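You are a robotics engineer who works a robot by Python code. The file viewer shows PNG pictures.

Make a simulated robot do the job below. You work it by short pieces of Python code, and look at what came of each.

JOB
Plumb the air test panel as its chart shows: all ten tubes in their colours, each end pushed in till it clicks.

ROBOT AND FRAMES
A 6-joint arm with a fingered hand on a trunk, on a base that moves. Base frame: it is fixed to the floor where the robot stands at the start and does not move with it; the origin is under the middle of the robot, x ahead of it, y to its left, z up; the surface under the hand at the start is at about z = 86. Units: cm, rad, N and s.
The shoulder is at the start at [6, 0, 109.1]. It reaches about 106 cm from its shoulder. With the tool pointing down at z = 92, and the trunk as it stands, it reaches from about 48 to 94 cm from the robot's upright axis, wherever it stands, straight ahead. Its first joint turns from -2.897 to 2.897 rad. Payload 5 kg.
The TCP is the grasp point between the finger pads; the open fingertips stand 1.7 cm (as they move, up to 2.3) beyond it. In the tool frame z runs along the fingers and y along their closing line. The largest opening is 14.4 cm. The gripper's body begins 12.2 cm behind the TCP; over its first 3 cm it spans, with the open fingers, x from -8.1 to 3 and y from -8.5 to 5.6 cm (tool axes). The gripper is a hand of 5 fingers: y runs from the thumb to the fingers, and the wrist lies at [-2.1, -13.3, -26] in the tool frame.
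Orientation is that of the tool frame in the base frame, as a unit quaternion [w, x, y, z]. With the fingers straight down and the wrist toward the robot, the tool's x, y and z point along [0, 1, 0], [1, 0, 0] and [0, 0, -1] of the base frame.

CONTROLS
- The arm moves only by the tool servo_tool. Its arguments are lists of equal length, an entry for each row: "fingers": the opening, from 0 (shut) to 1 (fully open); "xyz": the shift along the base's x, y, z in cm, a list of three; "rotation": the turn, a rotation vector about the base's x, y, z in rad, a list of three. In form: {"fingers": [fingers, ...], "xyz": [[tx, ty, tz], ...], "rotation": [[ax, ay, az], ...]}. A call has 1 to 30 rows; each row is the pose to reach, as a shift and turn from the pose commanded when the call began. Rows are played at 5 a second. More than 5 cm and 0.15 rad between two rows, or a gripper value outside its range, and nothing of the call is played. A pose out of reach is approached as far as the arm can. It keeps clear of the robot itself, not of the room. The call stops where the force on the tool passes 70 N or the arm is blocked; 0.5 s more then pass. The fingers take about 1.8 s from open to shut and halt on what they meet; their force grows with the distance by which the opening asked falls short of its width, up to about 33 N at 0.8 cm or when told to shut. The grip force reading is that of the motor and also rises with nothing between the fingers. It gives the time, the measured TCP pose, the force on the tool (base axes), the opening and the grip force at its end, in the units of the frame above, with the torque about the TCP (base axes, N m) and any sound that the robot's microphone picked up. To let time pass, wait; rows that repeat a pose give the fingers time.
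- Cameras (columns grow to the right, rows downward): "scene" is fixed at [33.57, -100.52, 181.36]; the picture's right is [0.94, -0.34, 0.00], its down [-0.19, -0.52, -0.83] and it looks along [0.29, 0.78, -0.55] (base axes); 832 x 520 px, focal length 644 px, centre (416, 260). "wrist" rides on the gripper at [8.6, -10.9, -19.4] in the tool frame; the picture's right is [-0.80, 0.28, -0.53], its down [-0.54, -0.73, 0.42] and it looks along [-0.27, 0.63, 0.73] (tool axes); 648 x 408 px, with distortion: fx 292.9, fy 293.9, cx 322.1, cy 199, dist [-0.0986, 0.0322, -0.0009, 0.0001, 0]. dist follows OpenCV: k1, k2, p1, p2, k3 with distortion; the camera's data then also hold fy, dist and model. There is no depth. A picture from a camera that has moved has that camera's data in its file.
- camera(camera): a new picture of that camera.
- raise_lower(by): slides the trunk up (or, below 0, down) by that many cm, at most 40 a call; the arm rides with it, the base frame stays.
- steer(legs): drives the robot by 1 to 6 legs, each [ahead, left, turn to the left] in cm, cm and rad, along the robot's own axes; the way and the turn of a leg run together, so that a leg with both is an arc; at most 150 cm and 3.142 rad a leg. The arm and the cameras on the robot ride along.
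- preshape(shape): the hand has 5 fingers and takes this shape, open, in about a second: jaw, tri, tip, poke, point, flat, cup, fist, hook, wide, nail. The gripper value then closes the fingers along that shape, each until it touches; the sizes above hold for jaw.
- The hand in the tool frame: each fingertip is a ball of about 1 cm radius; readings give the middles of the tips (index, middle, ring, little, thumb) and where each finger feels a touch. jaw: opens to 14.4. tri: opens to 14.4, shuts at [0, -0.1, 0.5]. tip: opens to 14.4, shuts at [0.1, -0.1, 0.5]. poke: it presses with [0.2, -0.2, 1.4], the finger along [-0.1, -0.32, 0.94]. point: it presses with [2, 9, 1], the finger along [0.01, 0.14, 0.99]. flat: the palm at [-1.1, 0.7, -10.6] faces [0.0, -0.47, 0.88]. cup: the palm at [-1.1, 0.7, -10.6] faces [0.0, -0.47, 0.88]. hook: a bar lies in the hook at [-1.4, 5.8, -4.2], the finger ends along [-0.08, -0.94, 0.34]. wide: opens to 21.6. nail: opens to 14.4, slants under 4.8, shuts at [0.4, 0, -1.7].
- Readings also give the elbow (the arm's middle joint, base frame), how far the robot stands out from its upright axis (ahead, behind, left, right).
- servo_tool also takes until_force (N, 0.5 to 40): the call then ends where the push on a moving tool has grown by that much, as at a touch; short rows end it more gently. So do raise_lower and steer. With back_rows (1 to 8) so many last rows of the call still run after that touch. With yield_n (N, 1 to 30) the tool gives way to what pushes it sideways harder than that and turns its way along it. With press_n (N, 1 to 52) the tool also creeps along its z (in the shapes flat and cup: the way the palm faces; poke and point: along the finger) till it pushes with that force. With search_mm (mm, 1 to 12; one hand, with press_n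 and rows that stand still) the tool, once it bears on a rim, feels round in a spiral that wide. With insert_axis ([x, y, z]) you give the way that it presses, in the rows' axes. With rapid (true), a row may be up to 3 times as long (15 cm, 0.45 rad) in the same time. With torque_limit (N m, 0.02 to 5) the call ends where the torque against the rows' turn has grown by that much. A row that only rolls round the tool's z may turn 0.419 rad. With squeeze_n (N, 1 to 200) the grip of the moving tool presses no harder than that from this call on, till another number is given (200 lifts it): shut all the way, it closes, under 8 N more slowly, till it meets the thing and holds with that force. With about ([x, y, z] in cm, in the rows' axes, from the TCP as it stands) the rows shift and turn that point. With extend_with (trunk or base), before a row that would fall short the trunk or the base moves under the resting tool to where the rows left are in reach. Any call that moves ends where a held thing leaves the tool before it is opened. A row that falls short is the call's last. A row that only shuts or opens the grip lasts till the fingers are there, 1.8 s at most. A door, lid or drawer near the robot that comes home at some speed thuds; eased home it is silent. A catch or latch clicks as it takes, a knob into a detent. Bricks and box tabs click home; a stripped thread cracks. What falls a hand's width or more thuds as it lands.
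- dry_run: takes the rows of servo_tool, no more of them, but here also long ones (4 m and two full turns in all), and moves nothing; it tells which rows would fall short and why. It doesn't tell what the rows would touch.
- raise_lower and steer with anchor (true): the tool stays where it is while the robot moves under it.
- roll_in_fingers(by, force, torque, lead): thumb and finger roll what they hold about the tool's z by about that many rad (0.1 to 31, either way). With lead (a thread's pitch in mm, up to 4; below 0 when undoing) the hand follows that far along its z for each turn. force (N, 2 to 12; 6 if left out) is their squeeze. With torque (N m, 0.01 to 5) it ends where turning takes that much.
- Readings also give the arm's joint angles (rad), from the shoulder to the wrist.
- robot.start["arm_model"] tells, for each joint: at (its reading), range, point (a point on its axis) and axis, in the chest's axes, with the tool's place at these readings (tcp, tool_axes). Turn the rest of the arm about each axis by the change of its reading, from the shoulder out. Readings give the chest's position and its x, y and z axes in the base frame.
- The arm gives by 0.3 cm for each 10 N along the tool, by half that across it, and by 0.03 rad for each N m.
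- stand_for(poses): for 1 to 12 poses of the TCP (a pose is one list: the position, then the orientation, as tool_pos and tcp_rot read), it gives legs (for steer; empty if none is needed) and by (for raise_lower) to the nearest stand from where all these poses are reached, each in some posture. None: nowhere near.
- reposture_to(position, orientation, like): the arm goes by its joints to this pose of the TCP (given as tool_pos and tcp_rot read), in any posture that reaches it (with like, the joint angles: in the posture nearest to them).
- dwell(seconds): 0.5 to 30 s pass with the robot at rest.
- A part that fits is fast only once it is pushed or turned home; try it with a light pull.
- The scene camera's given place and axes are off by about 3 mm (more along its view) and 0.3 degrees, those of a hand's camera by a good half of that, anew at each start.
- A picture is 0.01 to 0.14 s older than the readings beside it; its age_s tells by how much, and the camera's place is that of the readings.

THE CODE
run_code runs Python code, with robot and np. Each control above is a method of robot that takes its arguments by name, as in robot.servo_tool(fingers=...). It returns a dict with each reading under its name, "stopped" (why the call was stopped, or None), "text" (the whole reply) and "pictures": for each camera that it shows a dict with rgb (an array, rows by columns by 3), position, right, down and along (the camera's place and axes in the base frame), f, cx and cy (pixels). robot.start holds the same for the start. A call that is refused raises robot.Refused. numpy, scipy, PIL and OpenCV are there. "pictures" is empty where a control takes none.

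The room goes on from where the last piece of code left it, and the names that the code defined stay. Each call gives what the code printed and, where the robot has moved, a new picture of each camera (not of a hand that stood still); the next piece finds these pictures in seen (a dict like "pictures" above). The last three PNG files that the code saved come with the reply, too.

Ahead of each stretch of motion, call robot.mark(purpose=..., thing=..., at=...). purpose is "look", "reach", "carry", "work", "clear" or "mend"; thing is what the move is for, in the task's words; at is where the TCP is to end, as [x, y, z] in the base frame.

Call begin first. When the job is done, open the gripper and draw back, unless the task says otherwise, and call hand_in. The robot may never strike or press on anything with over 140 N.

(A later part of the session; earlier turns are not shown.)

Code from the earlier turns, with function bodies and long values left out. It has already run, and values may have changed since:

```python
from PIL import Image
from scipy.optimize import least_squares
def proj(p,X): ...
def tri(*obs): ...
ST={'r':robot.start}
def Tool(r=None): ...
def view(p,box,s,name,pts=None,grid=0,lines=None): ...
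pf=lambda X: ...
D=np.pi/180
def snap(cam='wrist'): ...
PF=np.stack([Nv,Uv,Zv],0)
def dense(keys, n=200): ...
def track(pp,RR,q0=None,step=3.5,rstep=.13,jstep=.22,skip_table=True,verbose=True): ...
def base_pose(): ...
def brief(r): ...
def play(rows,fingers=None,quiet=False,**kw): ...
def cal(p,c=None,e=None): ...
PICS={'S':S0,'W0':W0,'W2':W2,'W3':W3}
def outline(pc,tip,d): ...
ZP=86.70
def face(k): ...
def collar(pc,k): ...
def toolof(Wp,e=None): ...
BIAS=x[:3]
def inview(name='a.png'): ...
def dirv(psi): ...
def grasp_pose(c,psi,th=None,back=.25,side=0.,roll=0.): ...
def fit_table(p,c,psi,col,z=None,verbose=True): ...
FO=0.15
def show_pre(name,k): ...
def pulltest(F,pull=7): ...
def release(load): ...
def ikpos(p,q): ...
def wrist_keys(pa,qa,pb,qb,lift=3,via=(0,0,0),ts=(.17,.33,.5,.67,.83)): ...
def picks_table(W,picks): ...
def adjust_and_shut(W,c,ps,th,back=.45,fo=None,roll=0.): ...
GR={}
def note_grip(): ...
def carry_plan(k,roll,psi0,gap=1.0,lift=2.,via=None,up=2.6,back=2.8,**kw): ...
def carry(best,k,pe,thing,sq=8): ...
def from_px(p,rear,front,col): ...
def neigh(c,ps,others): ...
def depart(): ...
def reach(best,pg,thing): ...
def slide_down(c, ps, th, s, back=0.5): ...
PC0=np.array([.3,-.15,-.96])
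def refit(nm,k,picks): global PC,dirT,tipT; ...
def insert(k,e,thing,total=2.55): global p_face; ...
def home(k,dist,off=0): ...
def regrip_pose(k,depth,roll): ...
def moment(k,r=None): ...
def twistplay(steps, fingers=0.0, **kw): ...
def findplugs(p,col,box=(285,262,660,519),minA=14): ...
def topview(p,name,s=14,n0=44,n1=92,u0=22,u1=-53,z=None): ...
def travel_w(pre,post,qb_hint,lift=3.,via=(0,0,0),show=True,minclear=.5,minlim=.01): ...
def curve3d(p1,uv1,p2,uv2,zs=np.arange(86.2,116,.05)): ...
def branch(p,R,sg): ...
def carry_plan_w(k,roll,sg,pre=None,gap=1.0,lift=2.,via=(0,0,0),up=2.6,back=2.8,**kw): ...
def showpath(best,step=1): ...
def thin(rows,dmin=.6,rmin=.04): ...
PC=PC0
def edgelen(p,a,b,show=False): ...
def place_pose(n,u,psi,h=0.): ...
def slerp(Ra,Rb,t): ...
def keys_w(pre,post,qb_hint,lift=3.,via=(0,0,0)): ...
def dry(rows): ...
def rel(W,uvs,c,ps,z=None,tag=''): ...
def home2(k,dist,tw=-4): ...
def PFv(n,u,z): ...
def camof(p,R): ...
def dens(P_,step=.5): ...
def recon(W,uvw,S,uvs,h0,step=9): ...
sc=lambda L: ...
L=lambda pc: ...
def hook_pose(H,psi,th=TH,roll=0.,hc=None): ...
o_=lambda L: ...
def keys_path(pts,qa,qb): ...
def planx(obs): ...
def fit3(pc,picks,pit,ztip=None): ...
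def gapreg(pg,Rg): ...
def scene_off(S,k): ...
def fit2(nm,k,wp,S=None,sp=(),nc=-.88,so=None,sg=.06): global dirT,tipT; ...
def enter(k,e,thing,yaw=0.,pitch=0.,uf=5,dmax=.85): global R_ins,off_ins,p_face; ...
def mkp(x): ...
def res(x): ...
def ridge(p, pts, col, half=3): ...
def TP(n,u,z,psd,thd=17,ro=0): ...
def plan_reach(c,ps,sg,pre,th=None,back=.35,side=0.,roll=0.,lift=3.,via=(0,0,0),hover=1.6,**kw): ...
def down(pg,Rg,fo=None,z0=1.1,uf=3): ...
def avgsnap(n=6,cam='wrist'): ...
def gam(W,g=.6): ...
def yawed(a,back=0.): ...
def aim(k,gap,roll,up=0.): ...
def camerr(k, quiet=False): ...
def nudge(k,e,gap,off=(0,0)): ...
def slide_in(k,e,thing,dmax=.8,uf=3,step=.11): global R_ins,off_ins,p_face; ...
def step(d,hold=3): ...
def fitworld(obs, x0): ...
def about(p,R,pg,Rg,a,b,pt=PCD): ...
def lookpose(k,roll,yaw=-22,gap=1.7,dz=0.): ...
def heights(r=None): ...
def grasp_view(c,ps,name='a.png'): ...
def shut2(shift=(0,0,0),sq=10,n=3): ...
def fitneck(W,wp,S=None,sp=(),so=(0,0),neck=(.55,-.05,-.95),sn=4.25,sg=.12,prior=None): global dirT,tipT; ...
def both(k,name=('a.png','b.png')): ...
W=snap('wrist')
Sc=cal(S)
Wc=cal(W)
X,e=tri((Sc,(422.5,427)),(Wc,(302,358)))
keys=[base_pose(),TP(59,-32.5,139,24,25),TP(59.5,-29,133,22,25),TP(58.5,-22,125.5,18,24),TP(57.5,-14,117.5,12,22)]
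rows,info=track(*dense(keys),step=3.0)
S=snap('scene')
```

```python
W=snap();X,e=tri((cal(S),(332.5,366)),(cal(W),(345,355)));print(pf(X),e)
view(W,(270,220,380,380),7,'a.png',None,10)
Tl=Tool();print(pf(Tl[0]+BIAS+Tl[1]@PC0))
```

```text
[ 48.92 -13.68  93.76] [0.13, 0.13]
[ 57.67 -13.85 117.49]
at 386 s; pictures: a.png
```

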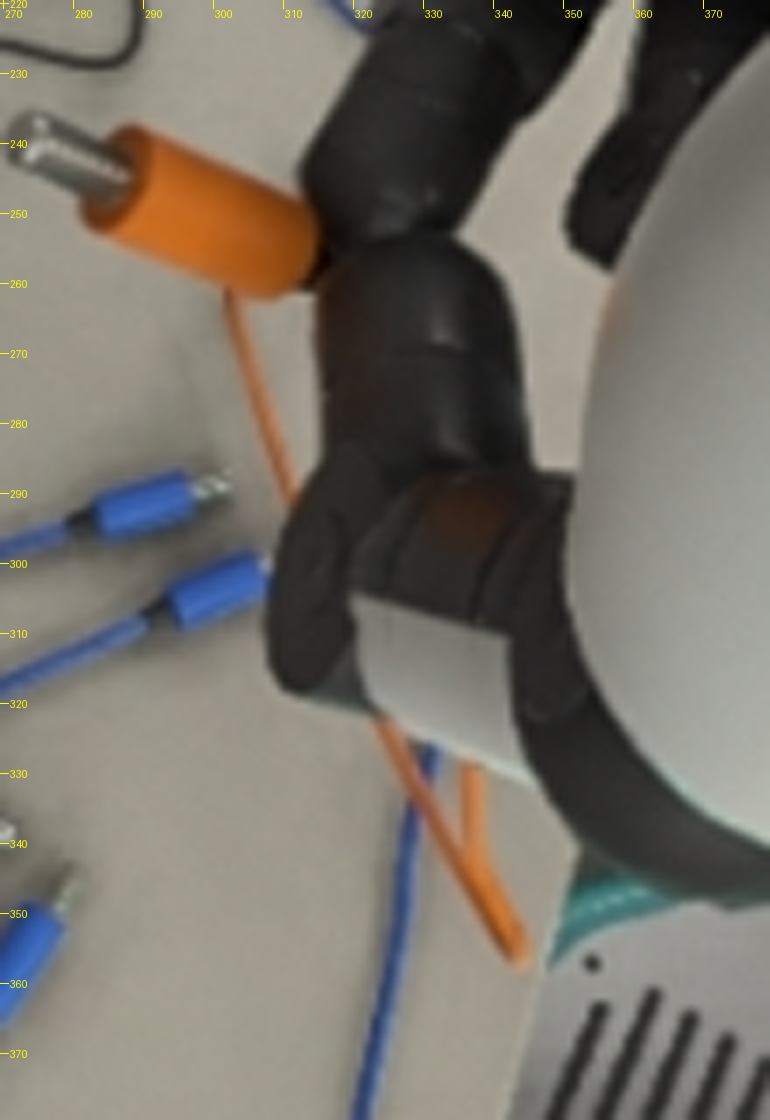

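```python
keys=[base_pose(),TP(63,-14,113,7,22),TP(68,-15.5,104,0,21),TP(70,-18.5,95,-8,20),TP(69.7,-20.3,89.6,-12,20),TP(69.5,-20.5,88.2,-12,20)]
rows,info=track(*dense(keys),step=3.0)
pe=TP(69.5,-20.5,86.7,-12,20)
robot.mark(purpose='carry',thing='orange tube',at=pe[0].tolist())
r=play(rows,0.0)
S=snap('scene');view(S,(260,220,600,500),4,'s.png');W=snap();view(W,(200,170,420,340),6,'a.png',None,10)
```

```text
{'ok': True, 'n': 14, 'lim': 0.29, 'minj6': 1.12, 'clear': (2.9, 'table:thb2'), 'qend': array([-0.35,  0.6 ,  0.  ,  1.96, -1.24,  1.12,  2.65])}
t=389.9 pos=[71.83, -9.02, 87.26] F=[0.3, -0.8, 0.5] T=[-0.01, -0.01, -0.02] w=0.0 g=9.2 q=[-0.342, 0.6, 0.0, 1.958, -1.239, 1.117, 2.649] stop=None | touch: [[0.56, -0.07, -0.87], -, -, -, [0.31, -0.48, -0.91]] | joints allow a turn about the tool's z of: [1.571, -1.396]
at 390 s; pictures: scene, wrist, s.png, a.png
```

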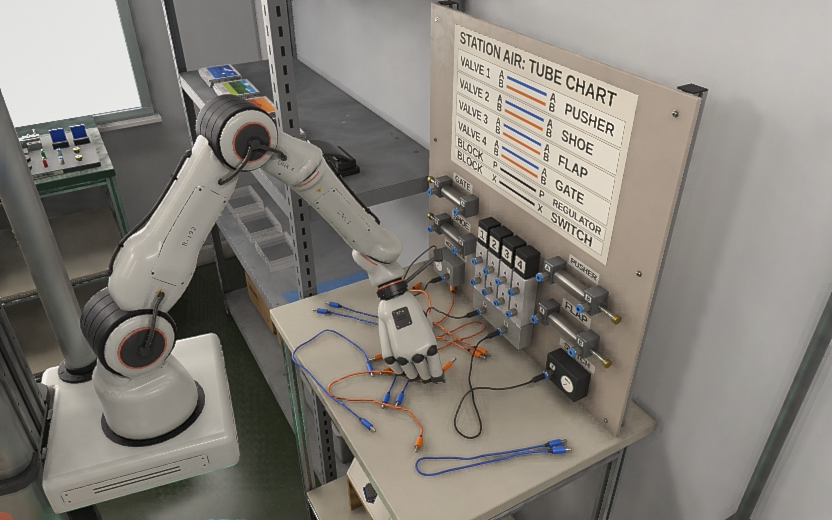

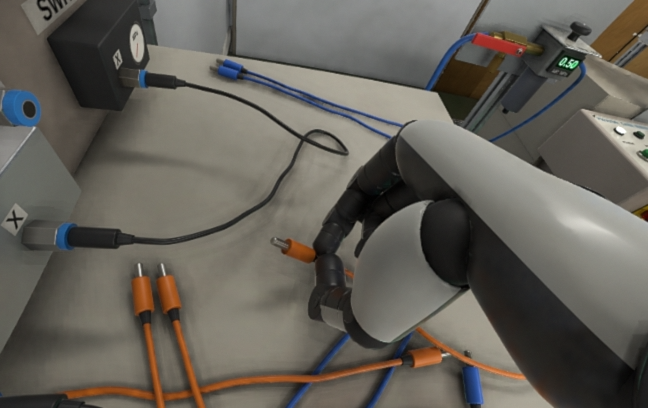

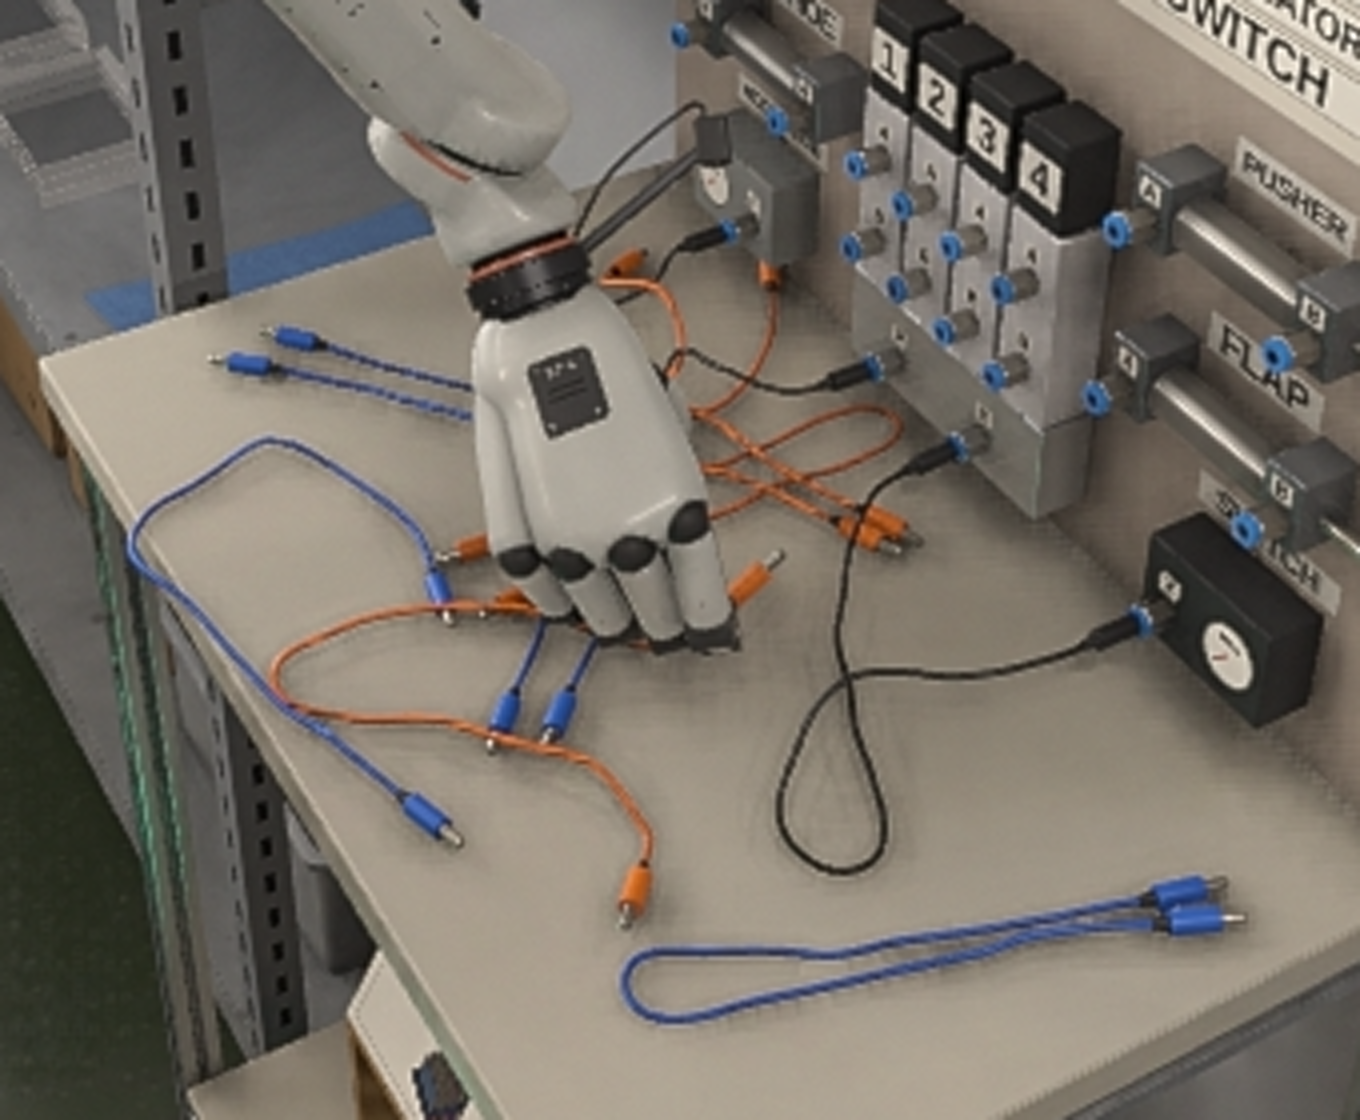

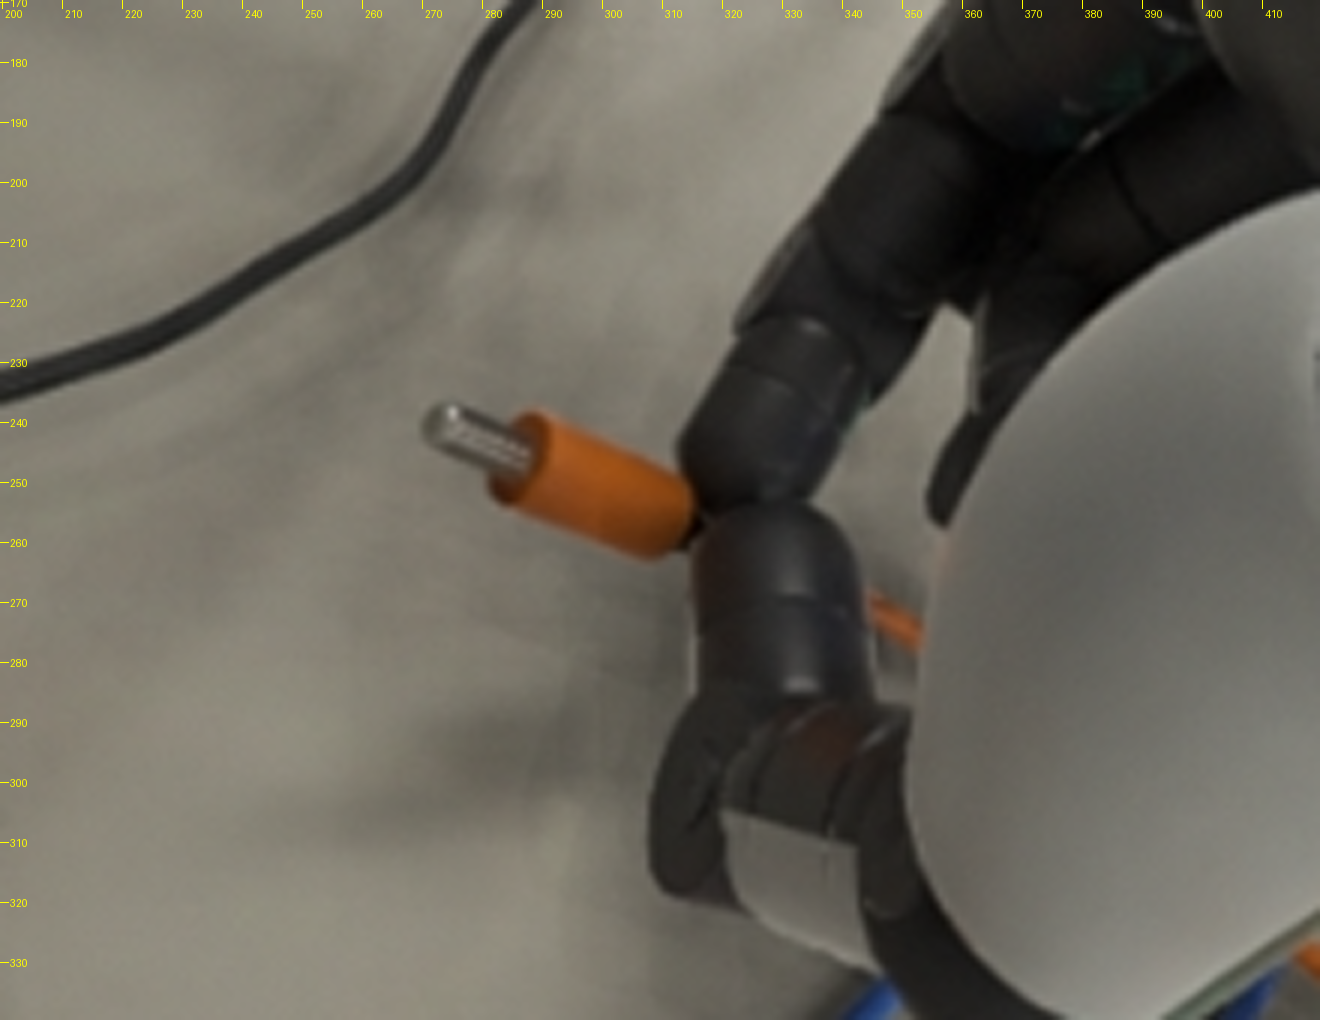

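```python
rows=[TP(69.5,-20.5,z,-12,20) for z in (87.6,87.15,86.95)]+[TP(69.5,-20.5,86.95,-12,20)]*2+[TP(69.9,-20.5,87.6,-10,22),TP(70.5,-20.5,88.3,-8,25)]
r=play(rows,[0,0,0,.08,FO,FO,FO])
S=snap('scene');W=snap();view(W,(240,200,380,300),9,'a.png',None,10);view(S,(400,330,490,400),12,'b.png',None,10)
```

```text
t=392.8 pos=[73.0, -8.77, 87.33] F=[-0.7, 0.1, 0.3] T=[0.01, 0.0, -0.01] w=1.93 g=0.0 q=[-0.354, 0.588, 0.0, 2.014, -1.363, 1.051, 2.794] stop=None | joints allow a turn about the tool's z of: [1.571, -1.222]
at 393 s; pictures: scene, wrist, a.png, b.png
```

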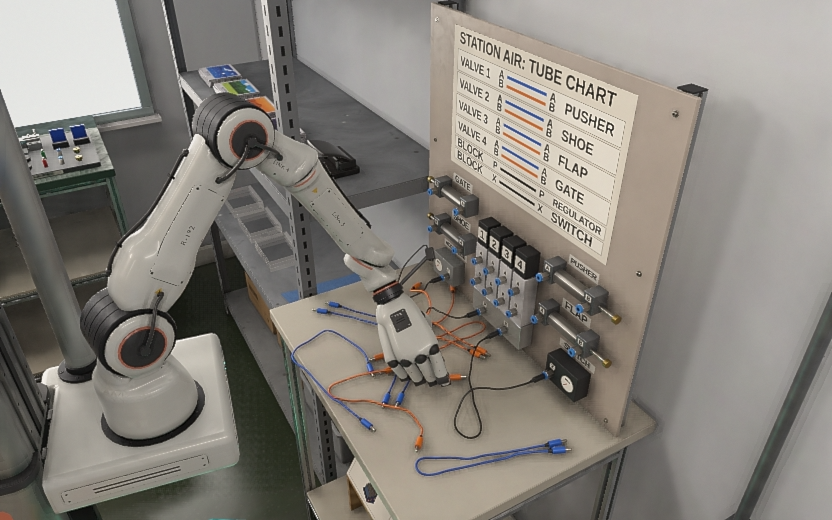

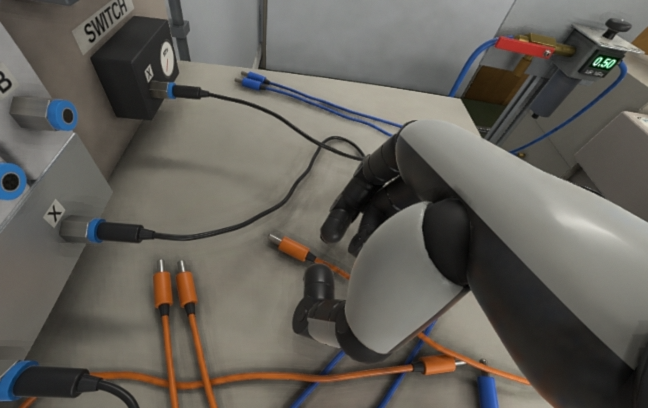

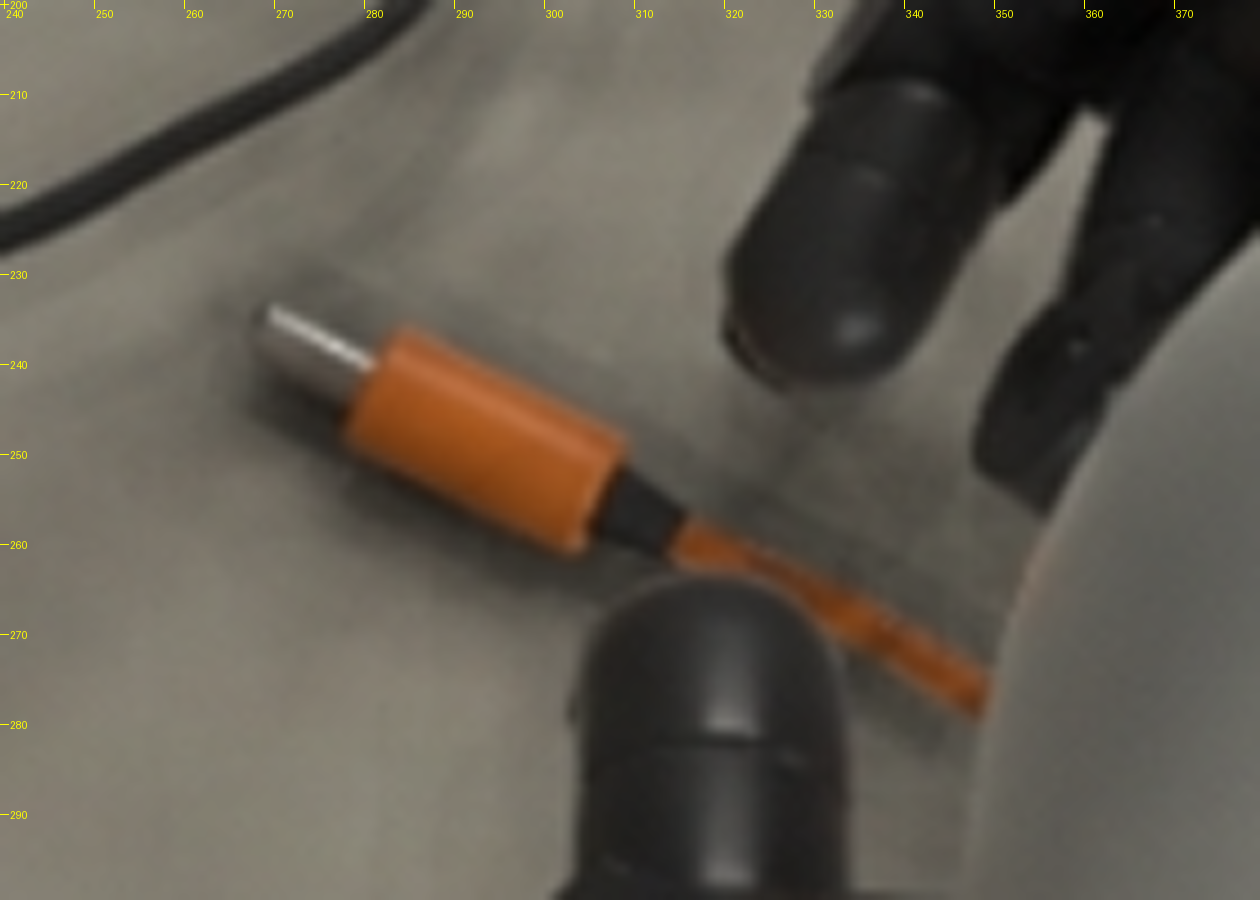

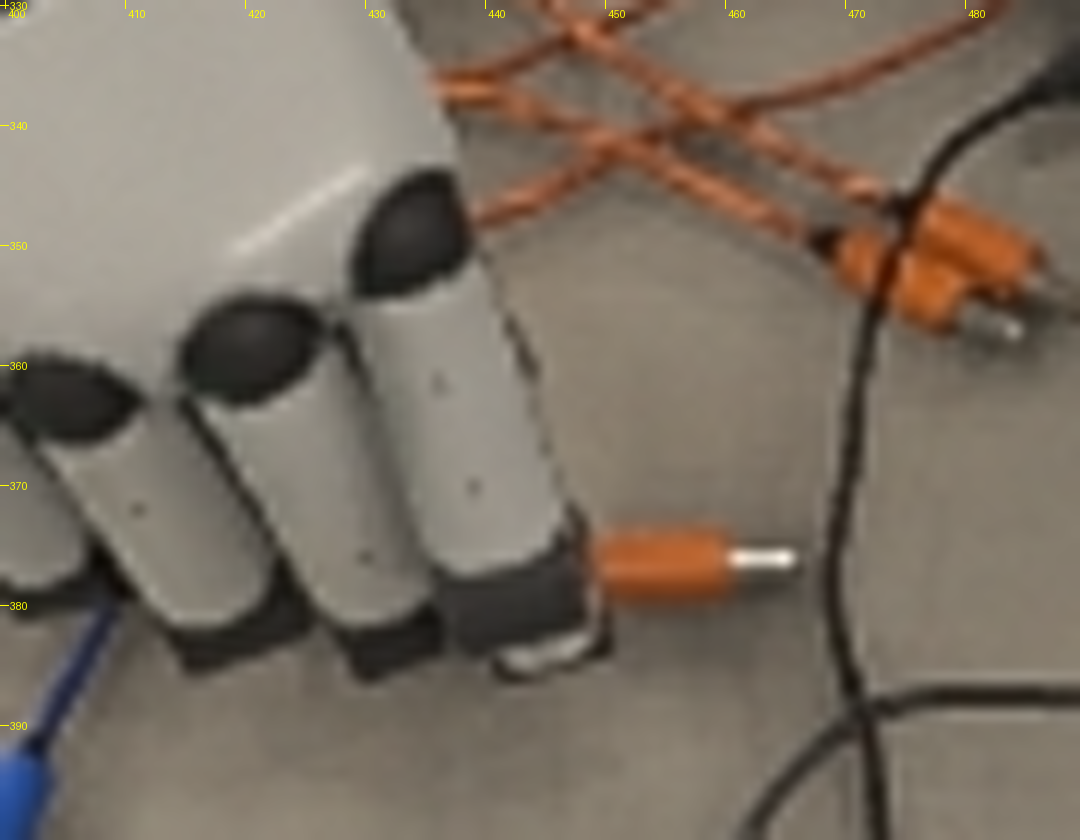

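```python
c1,ps1=picks_table(W,[(0,(268,237.5)),(1.3,(281,242.5)),(3.6,(306.5,254.5)),(4.4,(315,259))])
c2,ps2=fit_table(W,c1,ps1,'orange');c3,ps3=fit_table(S,c1,ps1,'orange')
print('PC',PC,'GR',GR)
```

```text
plug [75.31 -9.69 86.7 ] psi -14.1 scale 1.00
plug [75.35 -9.76 86.7 ] nuz [ 72.72 -22.03  86.7 ] psi -17.1 corr 0.963
plug [75.28 -9.8  86.7 ] nuz [ 72.64 -22.06  86.7 ] psi -21.0 corr 0.985
PC [ 0.3  -0.15 -0.96] GR {'w': 0.87, 'c': array([ 0.33, -0.09, -1.15]), 'pitch': np.float64(0.4282654244408468), 'yaw': np.float64(-0.1500958908856371)}
at 393 s; pictures: none, as the robot has not moved
```

```python
c=np.array([75.33,-9.75,ZP]);ps=-17*D
pg,Rg=grasp_pose(c,ps,25*D,back=.5)
p,R=base_pose()
rows,info=track(*dense([(p,R),(pg+[0,0,1.5],Rg)]),step=1.2,rstep=.08)
robot.mark(purpose='reach',thing='orange tube end',at=pg.tolist())
r=play(rows,FO,quiet=True);r=down(pg,Rg)
W=grasp_view(c,ps);cc,pp=fit_table(W,c,ps,'orange');P0,R0=W['tool'];print('centre in tool',(cc-P0)@R0,'dir',dirv(pp)@R0,r['fingertips'])
```

```text
{'ok': True, 'n': 4, 'lim': 0.19, 'minj6': 1.04, 'clear': (2.8, 'table:thb2'), 'qend': array([-0.33,  0.67,  0.  ,  1.87, -1.28,  1.16,  2.75])}
t=396.3 pos=[74.88, -9.84, 85.54] F=[0.2, -0.8, 0.6] T=[0.0, -0.01, 0.01] w=2.0 g=0.0 q=[-0.335, 0.707, 0.0, 1.857, -1.288, 1.155, 2.768] stop=stopped in row 9: the force on the tool changed by as much as was asked; the commanded pose now lies on the row's line, as far along as the tool got | touch: [[-0.32, 1.4, -0.68], -, -, -, -] | joints allow a turn about the tool's z of: [1.222, -1.396] | stopped in row 9: the force on the tool changed by as much as was asked; the commanded pose now lies on the row's line, as far along as the tool got
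ball heights [1.07, 1.12]
plug [75.11 -9.91 86.7 ] nuz [ 72.45 -22.14  86.7 ] psi -16.3 corr 0.954
centre in tool [ 0.66 -0.07 -0.99] dir [ 0.91 -0.02  0.42] [[0.4, 2.08, -1.58], [-1.21, -0.45, -6.75], [-3.53, -0.97, -7.85], [-5.22, -1.2, -8.78], [0.29, -2.14, -1.74]]
at 396 s; pictures: scene, wrist, a.png
```

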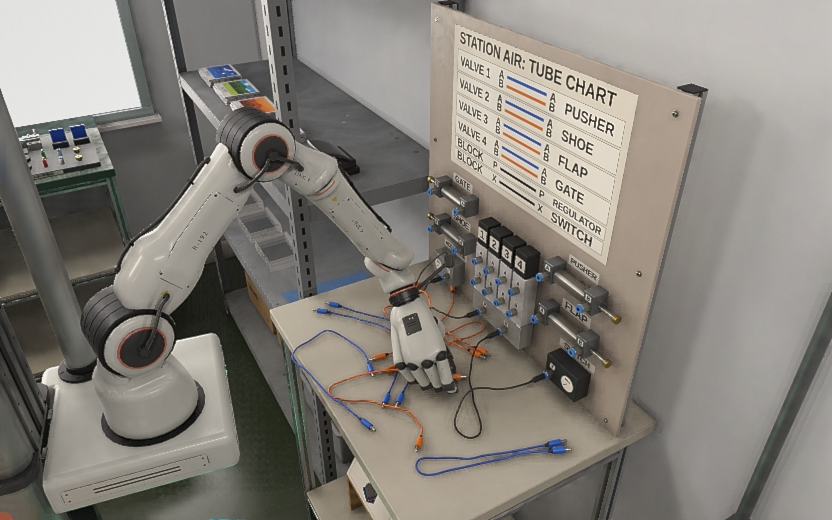

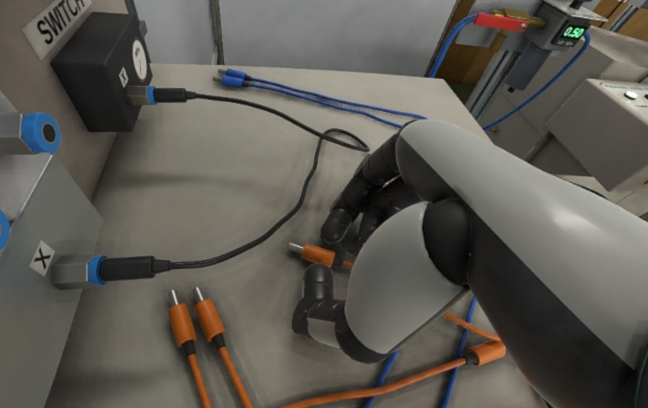

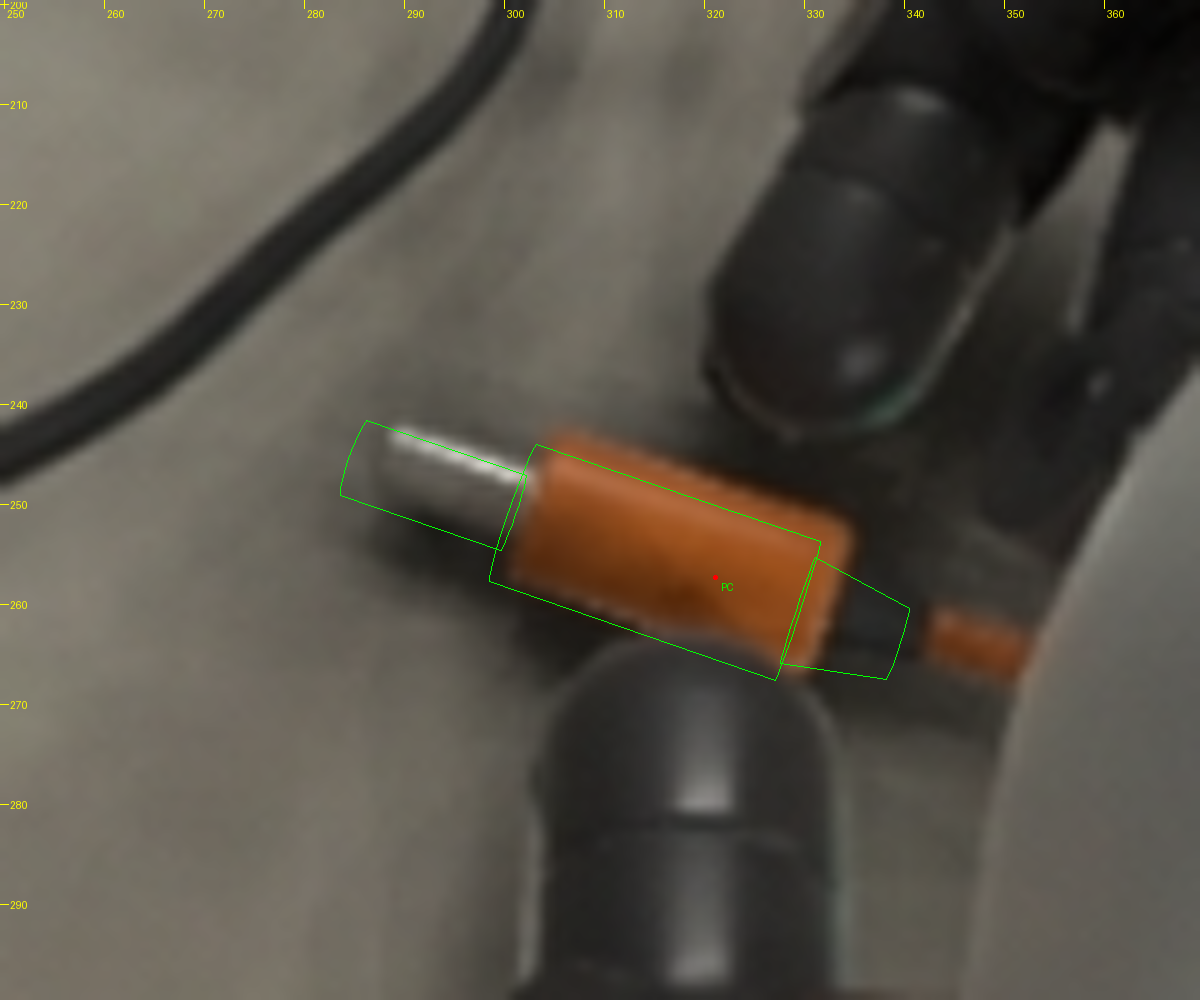

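```python
tipT=(cc-P0)@R0+2.45*np.array([.906,0,.423]);dirT=np.array([.906,0,.423])
for ro in (0,4,10):
    best,pe=carry_plan_w('3B',ro,1,gap=.6,lift=1.)
r=shut2(shift=-.08*dirv(ps),sq=6,n=2)
W=inview('a.png')
```

```text
at full depth [-0.32  0.56  0.    1.72 -1.3   1.    2.32] [(1.3, '2B:thb2'), (1.4, '4B:idx2'), (1.7, '4A:kn1'), (1.9, '2A:thb3')]
{'ok': True, 'n': 8, 'lim': 0.23, 'minj6': 0.97, 'clear': (1.1, 'table:thb2'), 'qend': array([-0.32,  0.51,  0.  ,  1.81, -1.31,  0.98,  2.36])}
at full depth [-0.29  0.54  0.    1.73 -1.21  0.93  2.29] [(1.3, '4B:idx2'), (1.4, '2B:thb2'), (1.7, '4A:kn1'), (1.9, '2A:thb3')]
{'ok': True, 'n': 8, 'lim': 0.23, 'minj6': 0.9, 'clear': (1.1, 'table:thb2'), 'qend': array([-0.3 ,  0.49,  0.  ,  1.81, -1.23,  0.92,  2.33])}
at full depth [-0.25  0.52  0.    1.74 -1.06  0.85  2.21] [(1.2, '4B:idx2'), (1.5, '2B:thb2'), (1.7, '4A:kn1'), (2.1, '2A:thb3')]
{'ok': True, 'n': 8, 'lim': 0.23, 'minj6': 0.81, 'clear': (1.1, 'table:thb2'), 'qend': array([-0.25,  0.47,  0.  ,  1.82, -1.08,  0.82,  2.26])}
t=398.0 pos=[74.72, -9.89, 85.42] F=[-0.7, 0.1, 0.8] T=[0.0, 0.04, -0.01] w=0.66 g=3.6 q=[-0.335, 0.709, 0.0, 1.859, -1.288, 1.154, 2.772] stop=None | touch: [[0.27, 0.53, -1.39], -, -, -, [0.17, -0.68, -1.52]] | joints allow a turn about the tool's z of: [1.222, -1.396]
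[[0.5, 1.22, -1.61], [-1.22, -0.52, -7.72], [-3.53, -0.87, -8.72], [-5.19, -0.98, -9.47], [0.32, -1.56, -1.99]]
at 398 s; pictures: scene, wrist, a.png
```

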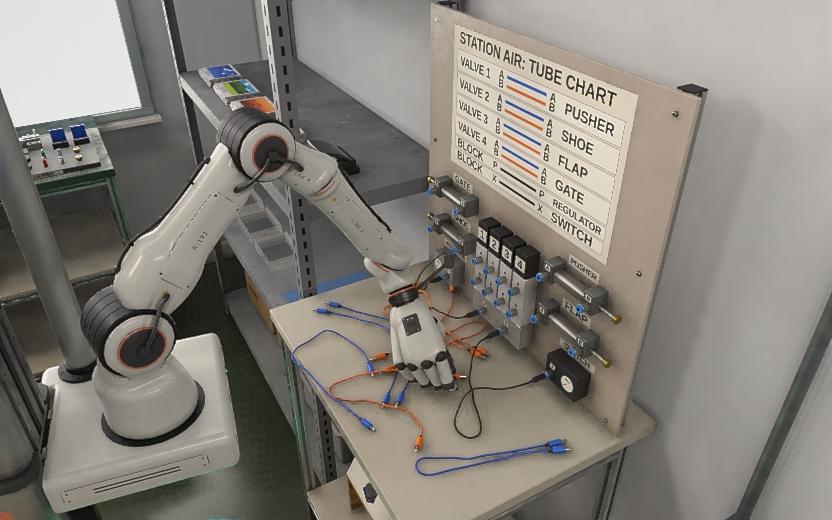

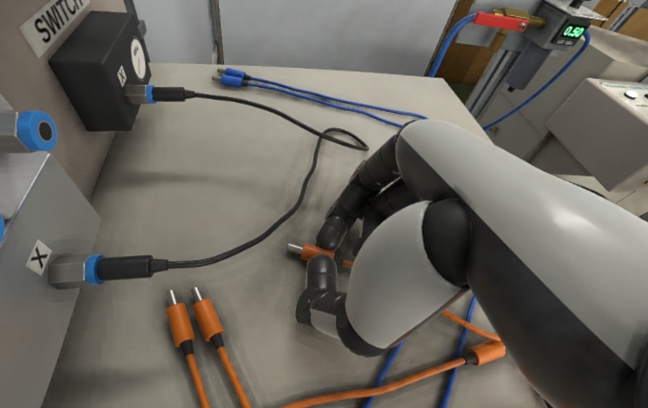

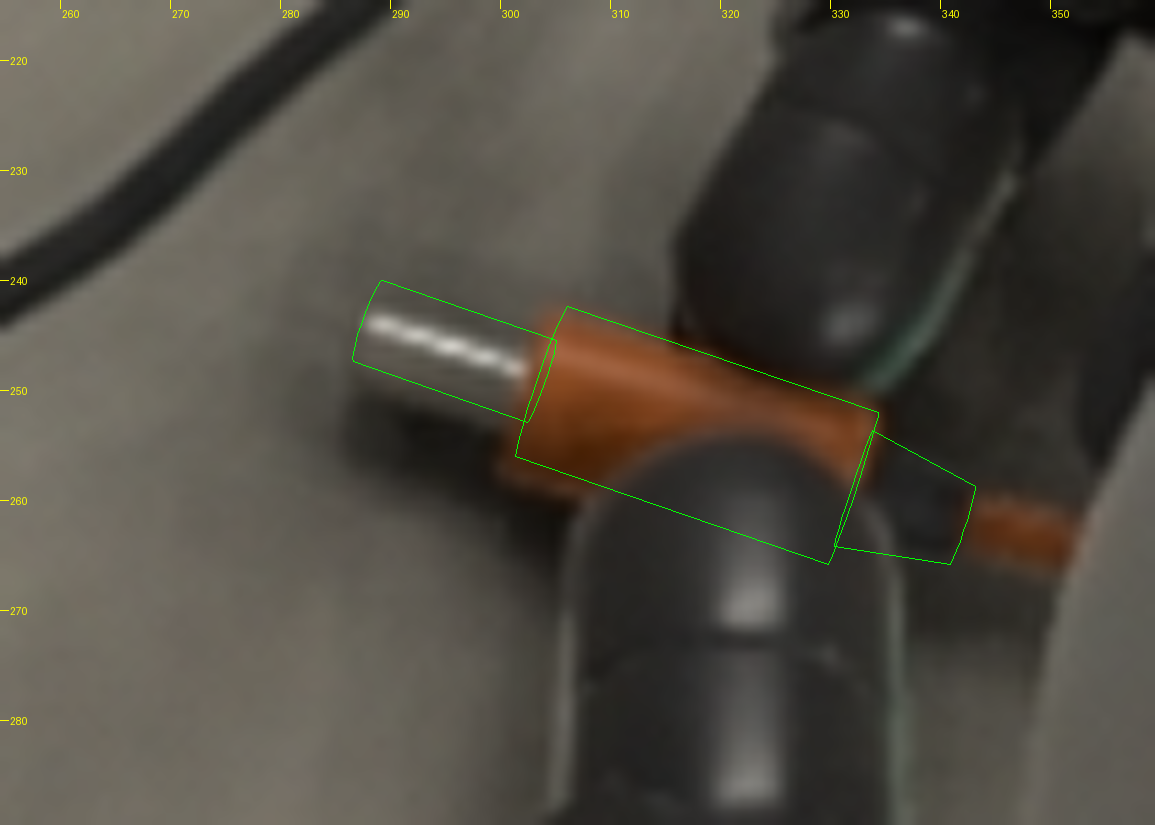

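```python
tipT=np.array([2.93,-.17,.05]);dirT=np.array([np.cos(24*D),-.03,np.sin(24*D)]);dirT/=np.linalg.norm(dirT)
best,pe=carry_plan_w('3B',4,1,gap=.7,lift=1.)
r=carry(best,'3B',pe,'orange tube end',sq=8);print(r['fingertips'])
e,W=camerr('3B')
```

```text
at full depth [-0.3   0.56  0.    1.7  -1.18  0.98  2.25] [(1.3, '2B:thb2'), (1.5, '4B:idx2'), (1.7, '2A:thb3'), (1.7, '4A:kn1')]
{'ok': True, 'n': 8, 'lim': 0.23, 'minj6': 0.95, 'clear': (1.0, 'table:thb2'), 'qend': array([-0.3 ,  0.5 ,  0.  ,  1.78, -1.2 ,  0.96,  2.29])}
t=400.4 pos=[83.37, -4.08, 97.13] F=[-0.7, 0.1, 0.2] T=[0.03, 0.0, -0.01] w=0.43 g=3.4 q=[-0.297, 0.503, 0.0, 1.787, -1.196, 0.953, 2.295] stop=None | touch: [[0.13, 0.36, -0.85], -, -, -, [0.13, -0.59, -0.95]] | joints allow a turn about the tool's z of: [2.269, -1.047]
[[0.42, 1.17, -1.56], [-1.22, -0.5, -7.86], [-3.62, -0.85, -8.92], [-5.2, -0.86, -9.6], [0.32, -1.39, -1.77]]
tip rel port [-0.69 -0.03 -0.13] yaw,pitch [0.  0.1] collar px [ 0.  -1.6] 0.93 reading [-0.64  0.03 -0.18]
at 400 s; pictures: scene, wrist, a.png
```

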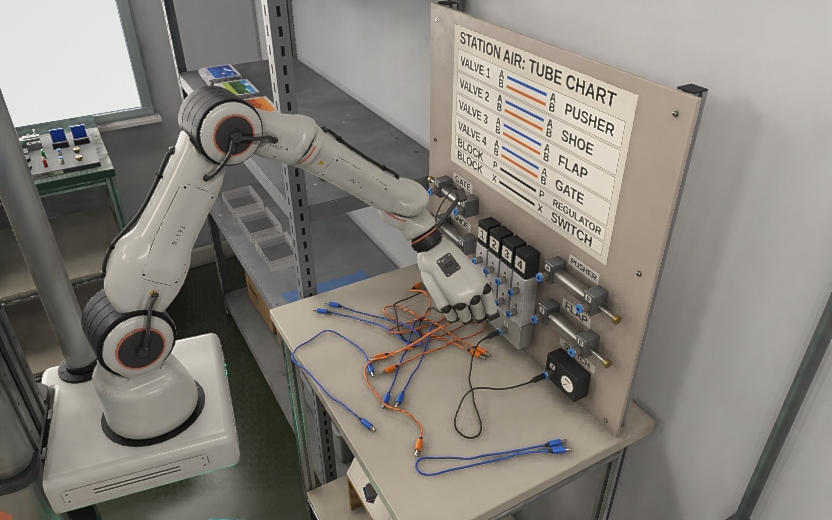

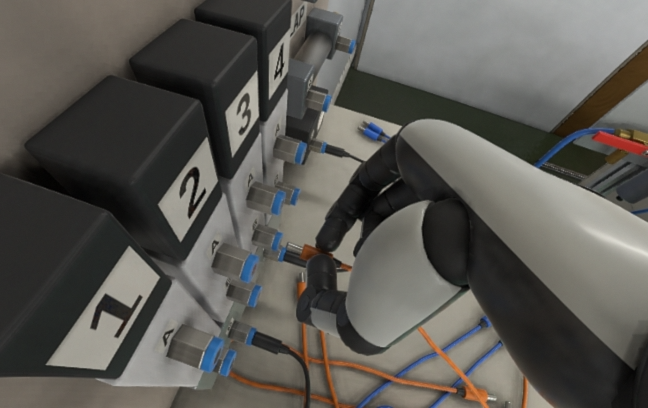

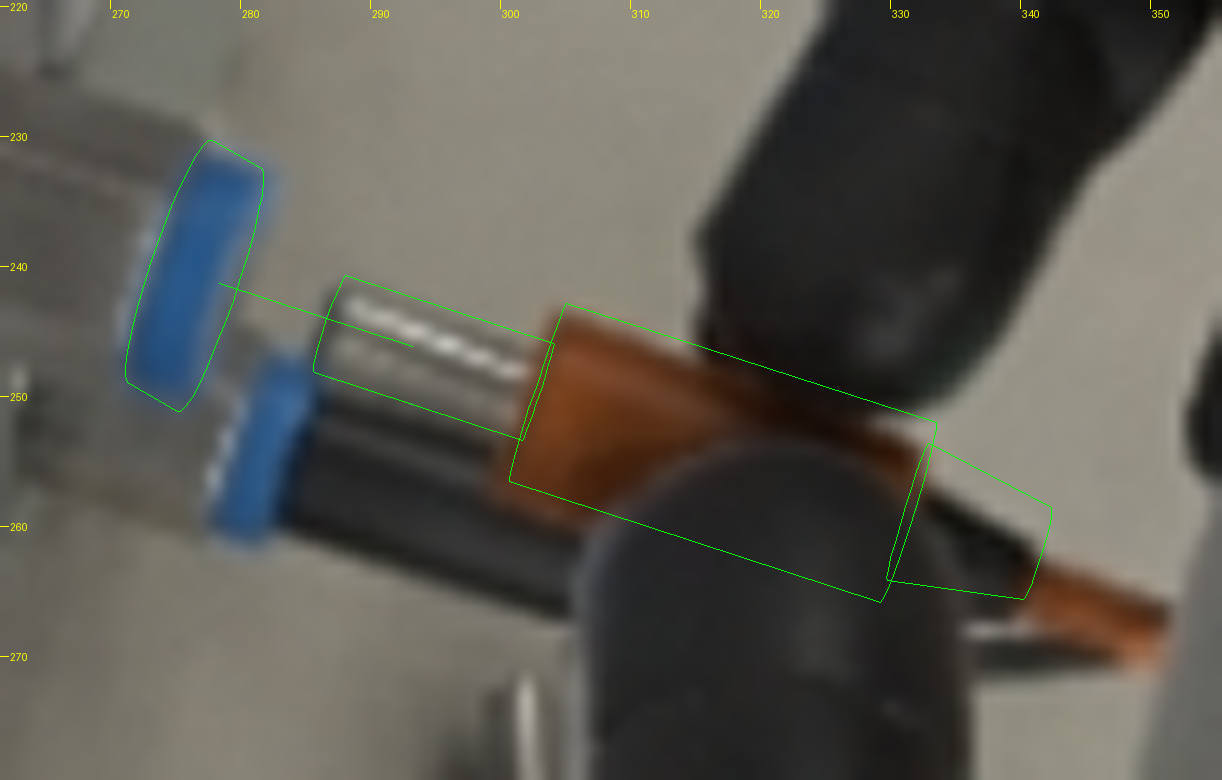

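```python
p,R=base_pose();d=np.array([.1,0,.1])@PF
r=play([(p+d*.6,R),(p+d,R),(p+d,R)],0.0,squeeze_n=18);print(r['fingertips'])
e,W=camerr('3B');PICS['a']=W;S=snap('scene');u=proj(cal(S),face('3B'));view(S,(u[0]-30,u[1]-18,u[0]+14,u[1]+18),22,'b.png',None,10)
```

```text
t=401.3 pos=[83.54, -4.16, 97.27] F=[0.1, 0.3, -0.4] T=[-0.07, -0.03, 0.02] w=0.37 g=8.3 q=[-0.297, 0.503, 0.0, 1.785, -1.196, 0.953, 2.293] stop=None | touch: [[0.09, 0.37, -0.85], -, -, -, [0.27, -0.63, -0.82]] | joints allow a turn about the tool's z of: [2.269, -1.047]
[[0.44, 1.25, -1.53], [-1.16, -0.27, -8.27], [-3.59, -0.63, -9.2], [-5.24, -0.81, -9.94], [0.42, -1.38, -1.75]]
tip rel port [-0.6  -0.08 -0.03] yaw,pitch [-0.1  0.1] collar px [-1.4 -1.3] 0.90 reading [-0.48 -0.08 -0.03]
at 401 s; pictures: scene, wrist, a.png, b.png
```

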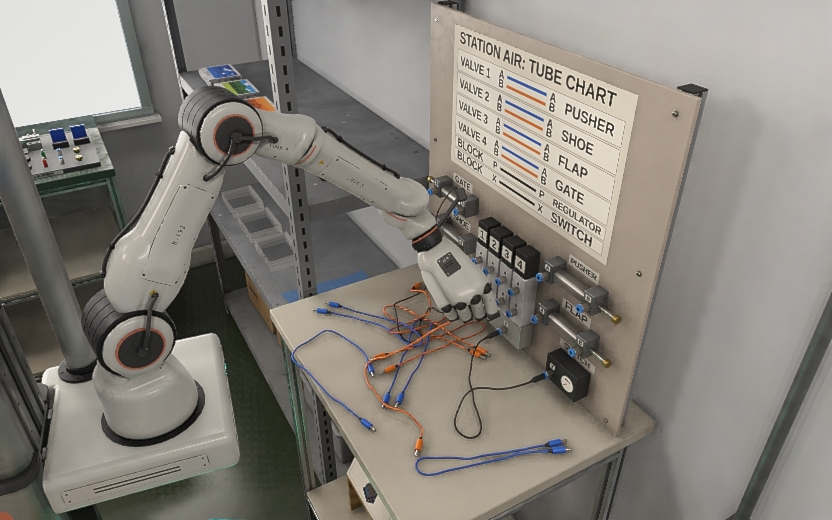

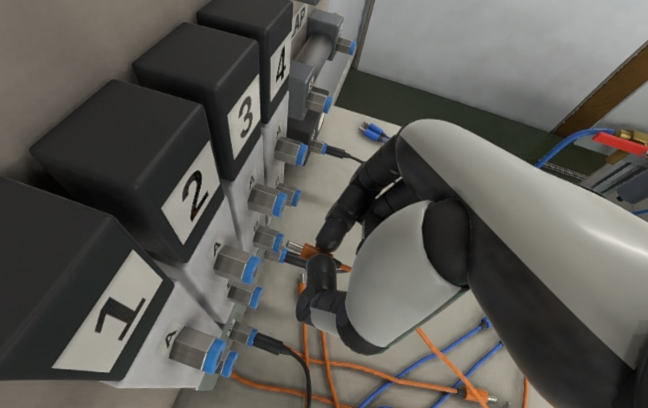

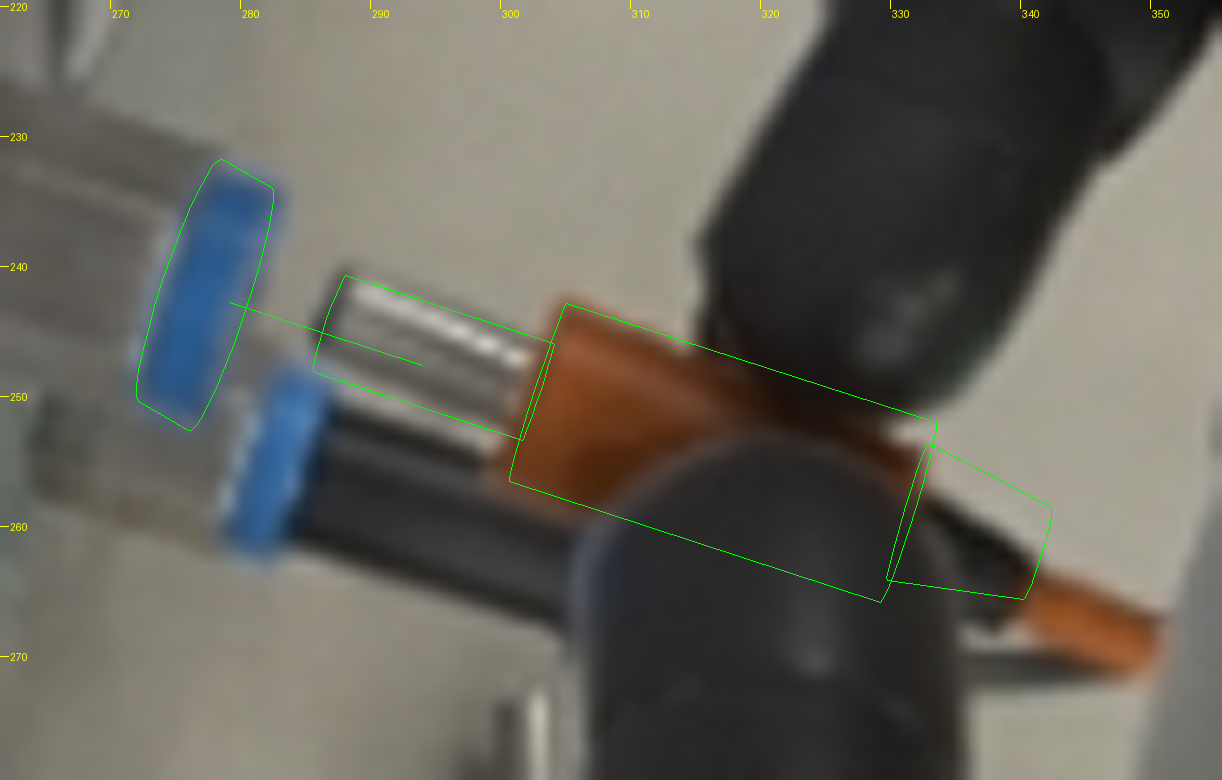

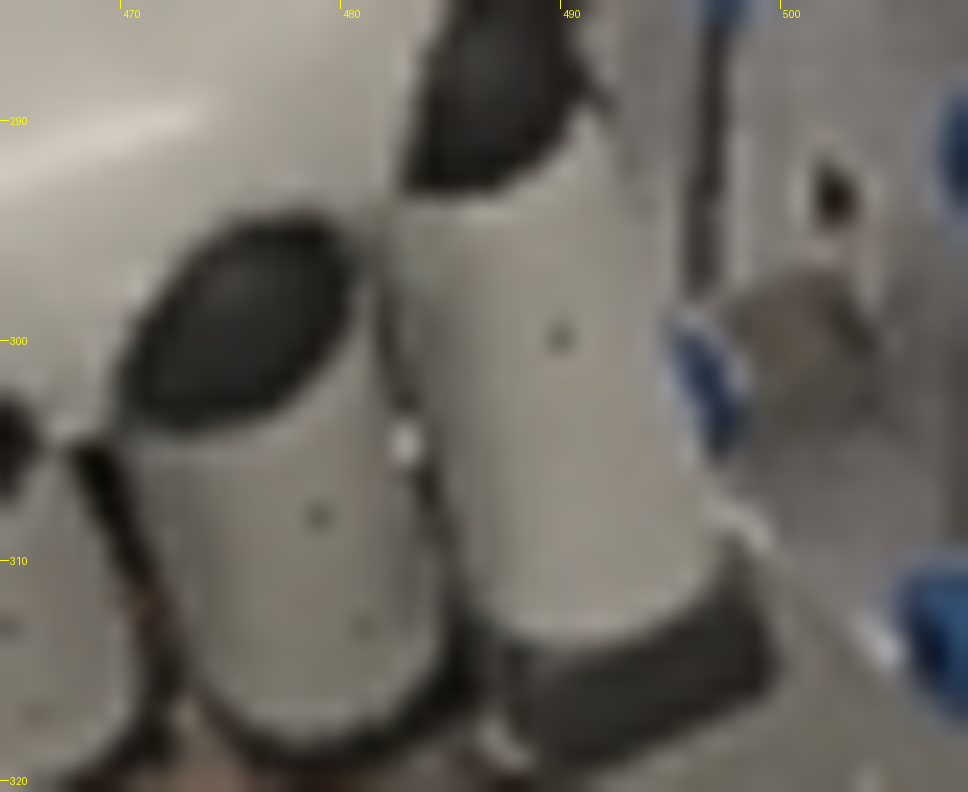

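```python
GR.update(pitch=22*D,yaw=-2*D)
def fit3(nm,k,wp,nc=-.88,py=-.13,yaw0=-2.,sy=.025,pitch0=22.,S=None,sp=(),so=None):
    global tipT,dirT
    W=PICS[nm];Wc=cal(W);P0,R0=toolof(W)
    if S is not None:
        Sc=cal(S);so=scene_off(S,k) if so is None else np.array(so)
    mk=lambda x:(x[:3],np.array([np.cos(x[3])*np.cos(x[4]),np.sin(x[4]),np.sin(x[3])*np.cos(x[4])]))
    pcn=PC0+(nc+.99)*np.array([-.454,0,.891]);pcn[1]=py
    def res(x):
        t,d=mk(x);o=[]
        for s,uv in wp: o+=list((proj(Wc,P0+R0@(t-s*d))-uv)/.4)
        for s,uv in sp: o+=list((proj(Sc,P0+R0@(t-s*d))+so-uv)/.3)
        c=t-d*((t-pcn)@d);o+=list((c-pcn)/np.array([.12,.04,.12]));o+=[(x[3]-pitch0*D)/.25,(x[4]-yaw0*D)/sy];return o
    s=least_squares(res,[2.6,-.2,.2,.44,0]);tipT,dirT=mk(s.x);print('tip',tipT,'pitch,yaw',s.x[3:]/D,'pinch',tipT-dirT*((tipT-pcn)@dirT),'res',s.fun.round(1))
    if S is not None:
        u=proj(Sc,face(k));view(S,(u[0]-24,u[1]-14,u[0]+12,u[1]+14),26,'b.png',None,10,[o+so for o in outline(Sc,P0+R0@tipT,R0@dirT)+collar(Sc,k)])
    return show_pre(nm,k)
wp=[(0,(286.2,244.3)),(1.3,(301.8,250.2)),(4.4,(340.2,265.2))]
fit3('a','3B',wp,sy=.06);e=fit3('a','3B',wp)
```

```text
tip [ 2.94 -0.14  0.13] pitch,yaw [21.18  0.32] pinch [ 0.27 -0.15 -0.91] res [ 0.8  0.1  0.9  0.6 -1.6 -0.9  0.1 -0.5 -0.4 -0.1  0.7]
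model px tip [286.51 244.34] front [302.16 250.43] end [339.57 264.82]
tip rel port (n,u,z) [-0.43 -0.16 -0.06] dir yaw,pitch [-2.3   2.81]
tip [ 2.97 -0.19  0.03] pitch,yaw [19.24 -0.82] pinch [ 0.27 -0.15 -0.91] res [ 0.7  0.2  1.   0.7 -1.6 -1.1  0.1 -0.6 -0.4 -0.2  0.8]
model px tip [286.48 244.37] front [302.21 250.46] end [339.54 264.75]
tip rel port (n,u,z) [-0.44 -0.11  0.05] dir yaw,pitch [-1.3   4.83]
at 401 s; pictures: a.png
```

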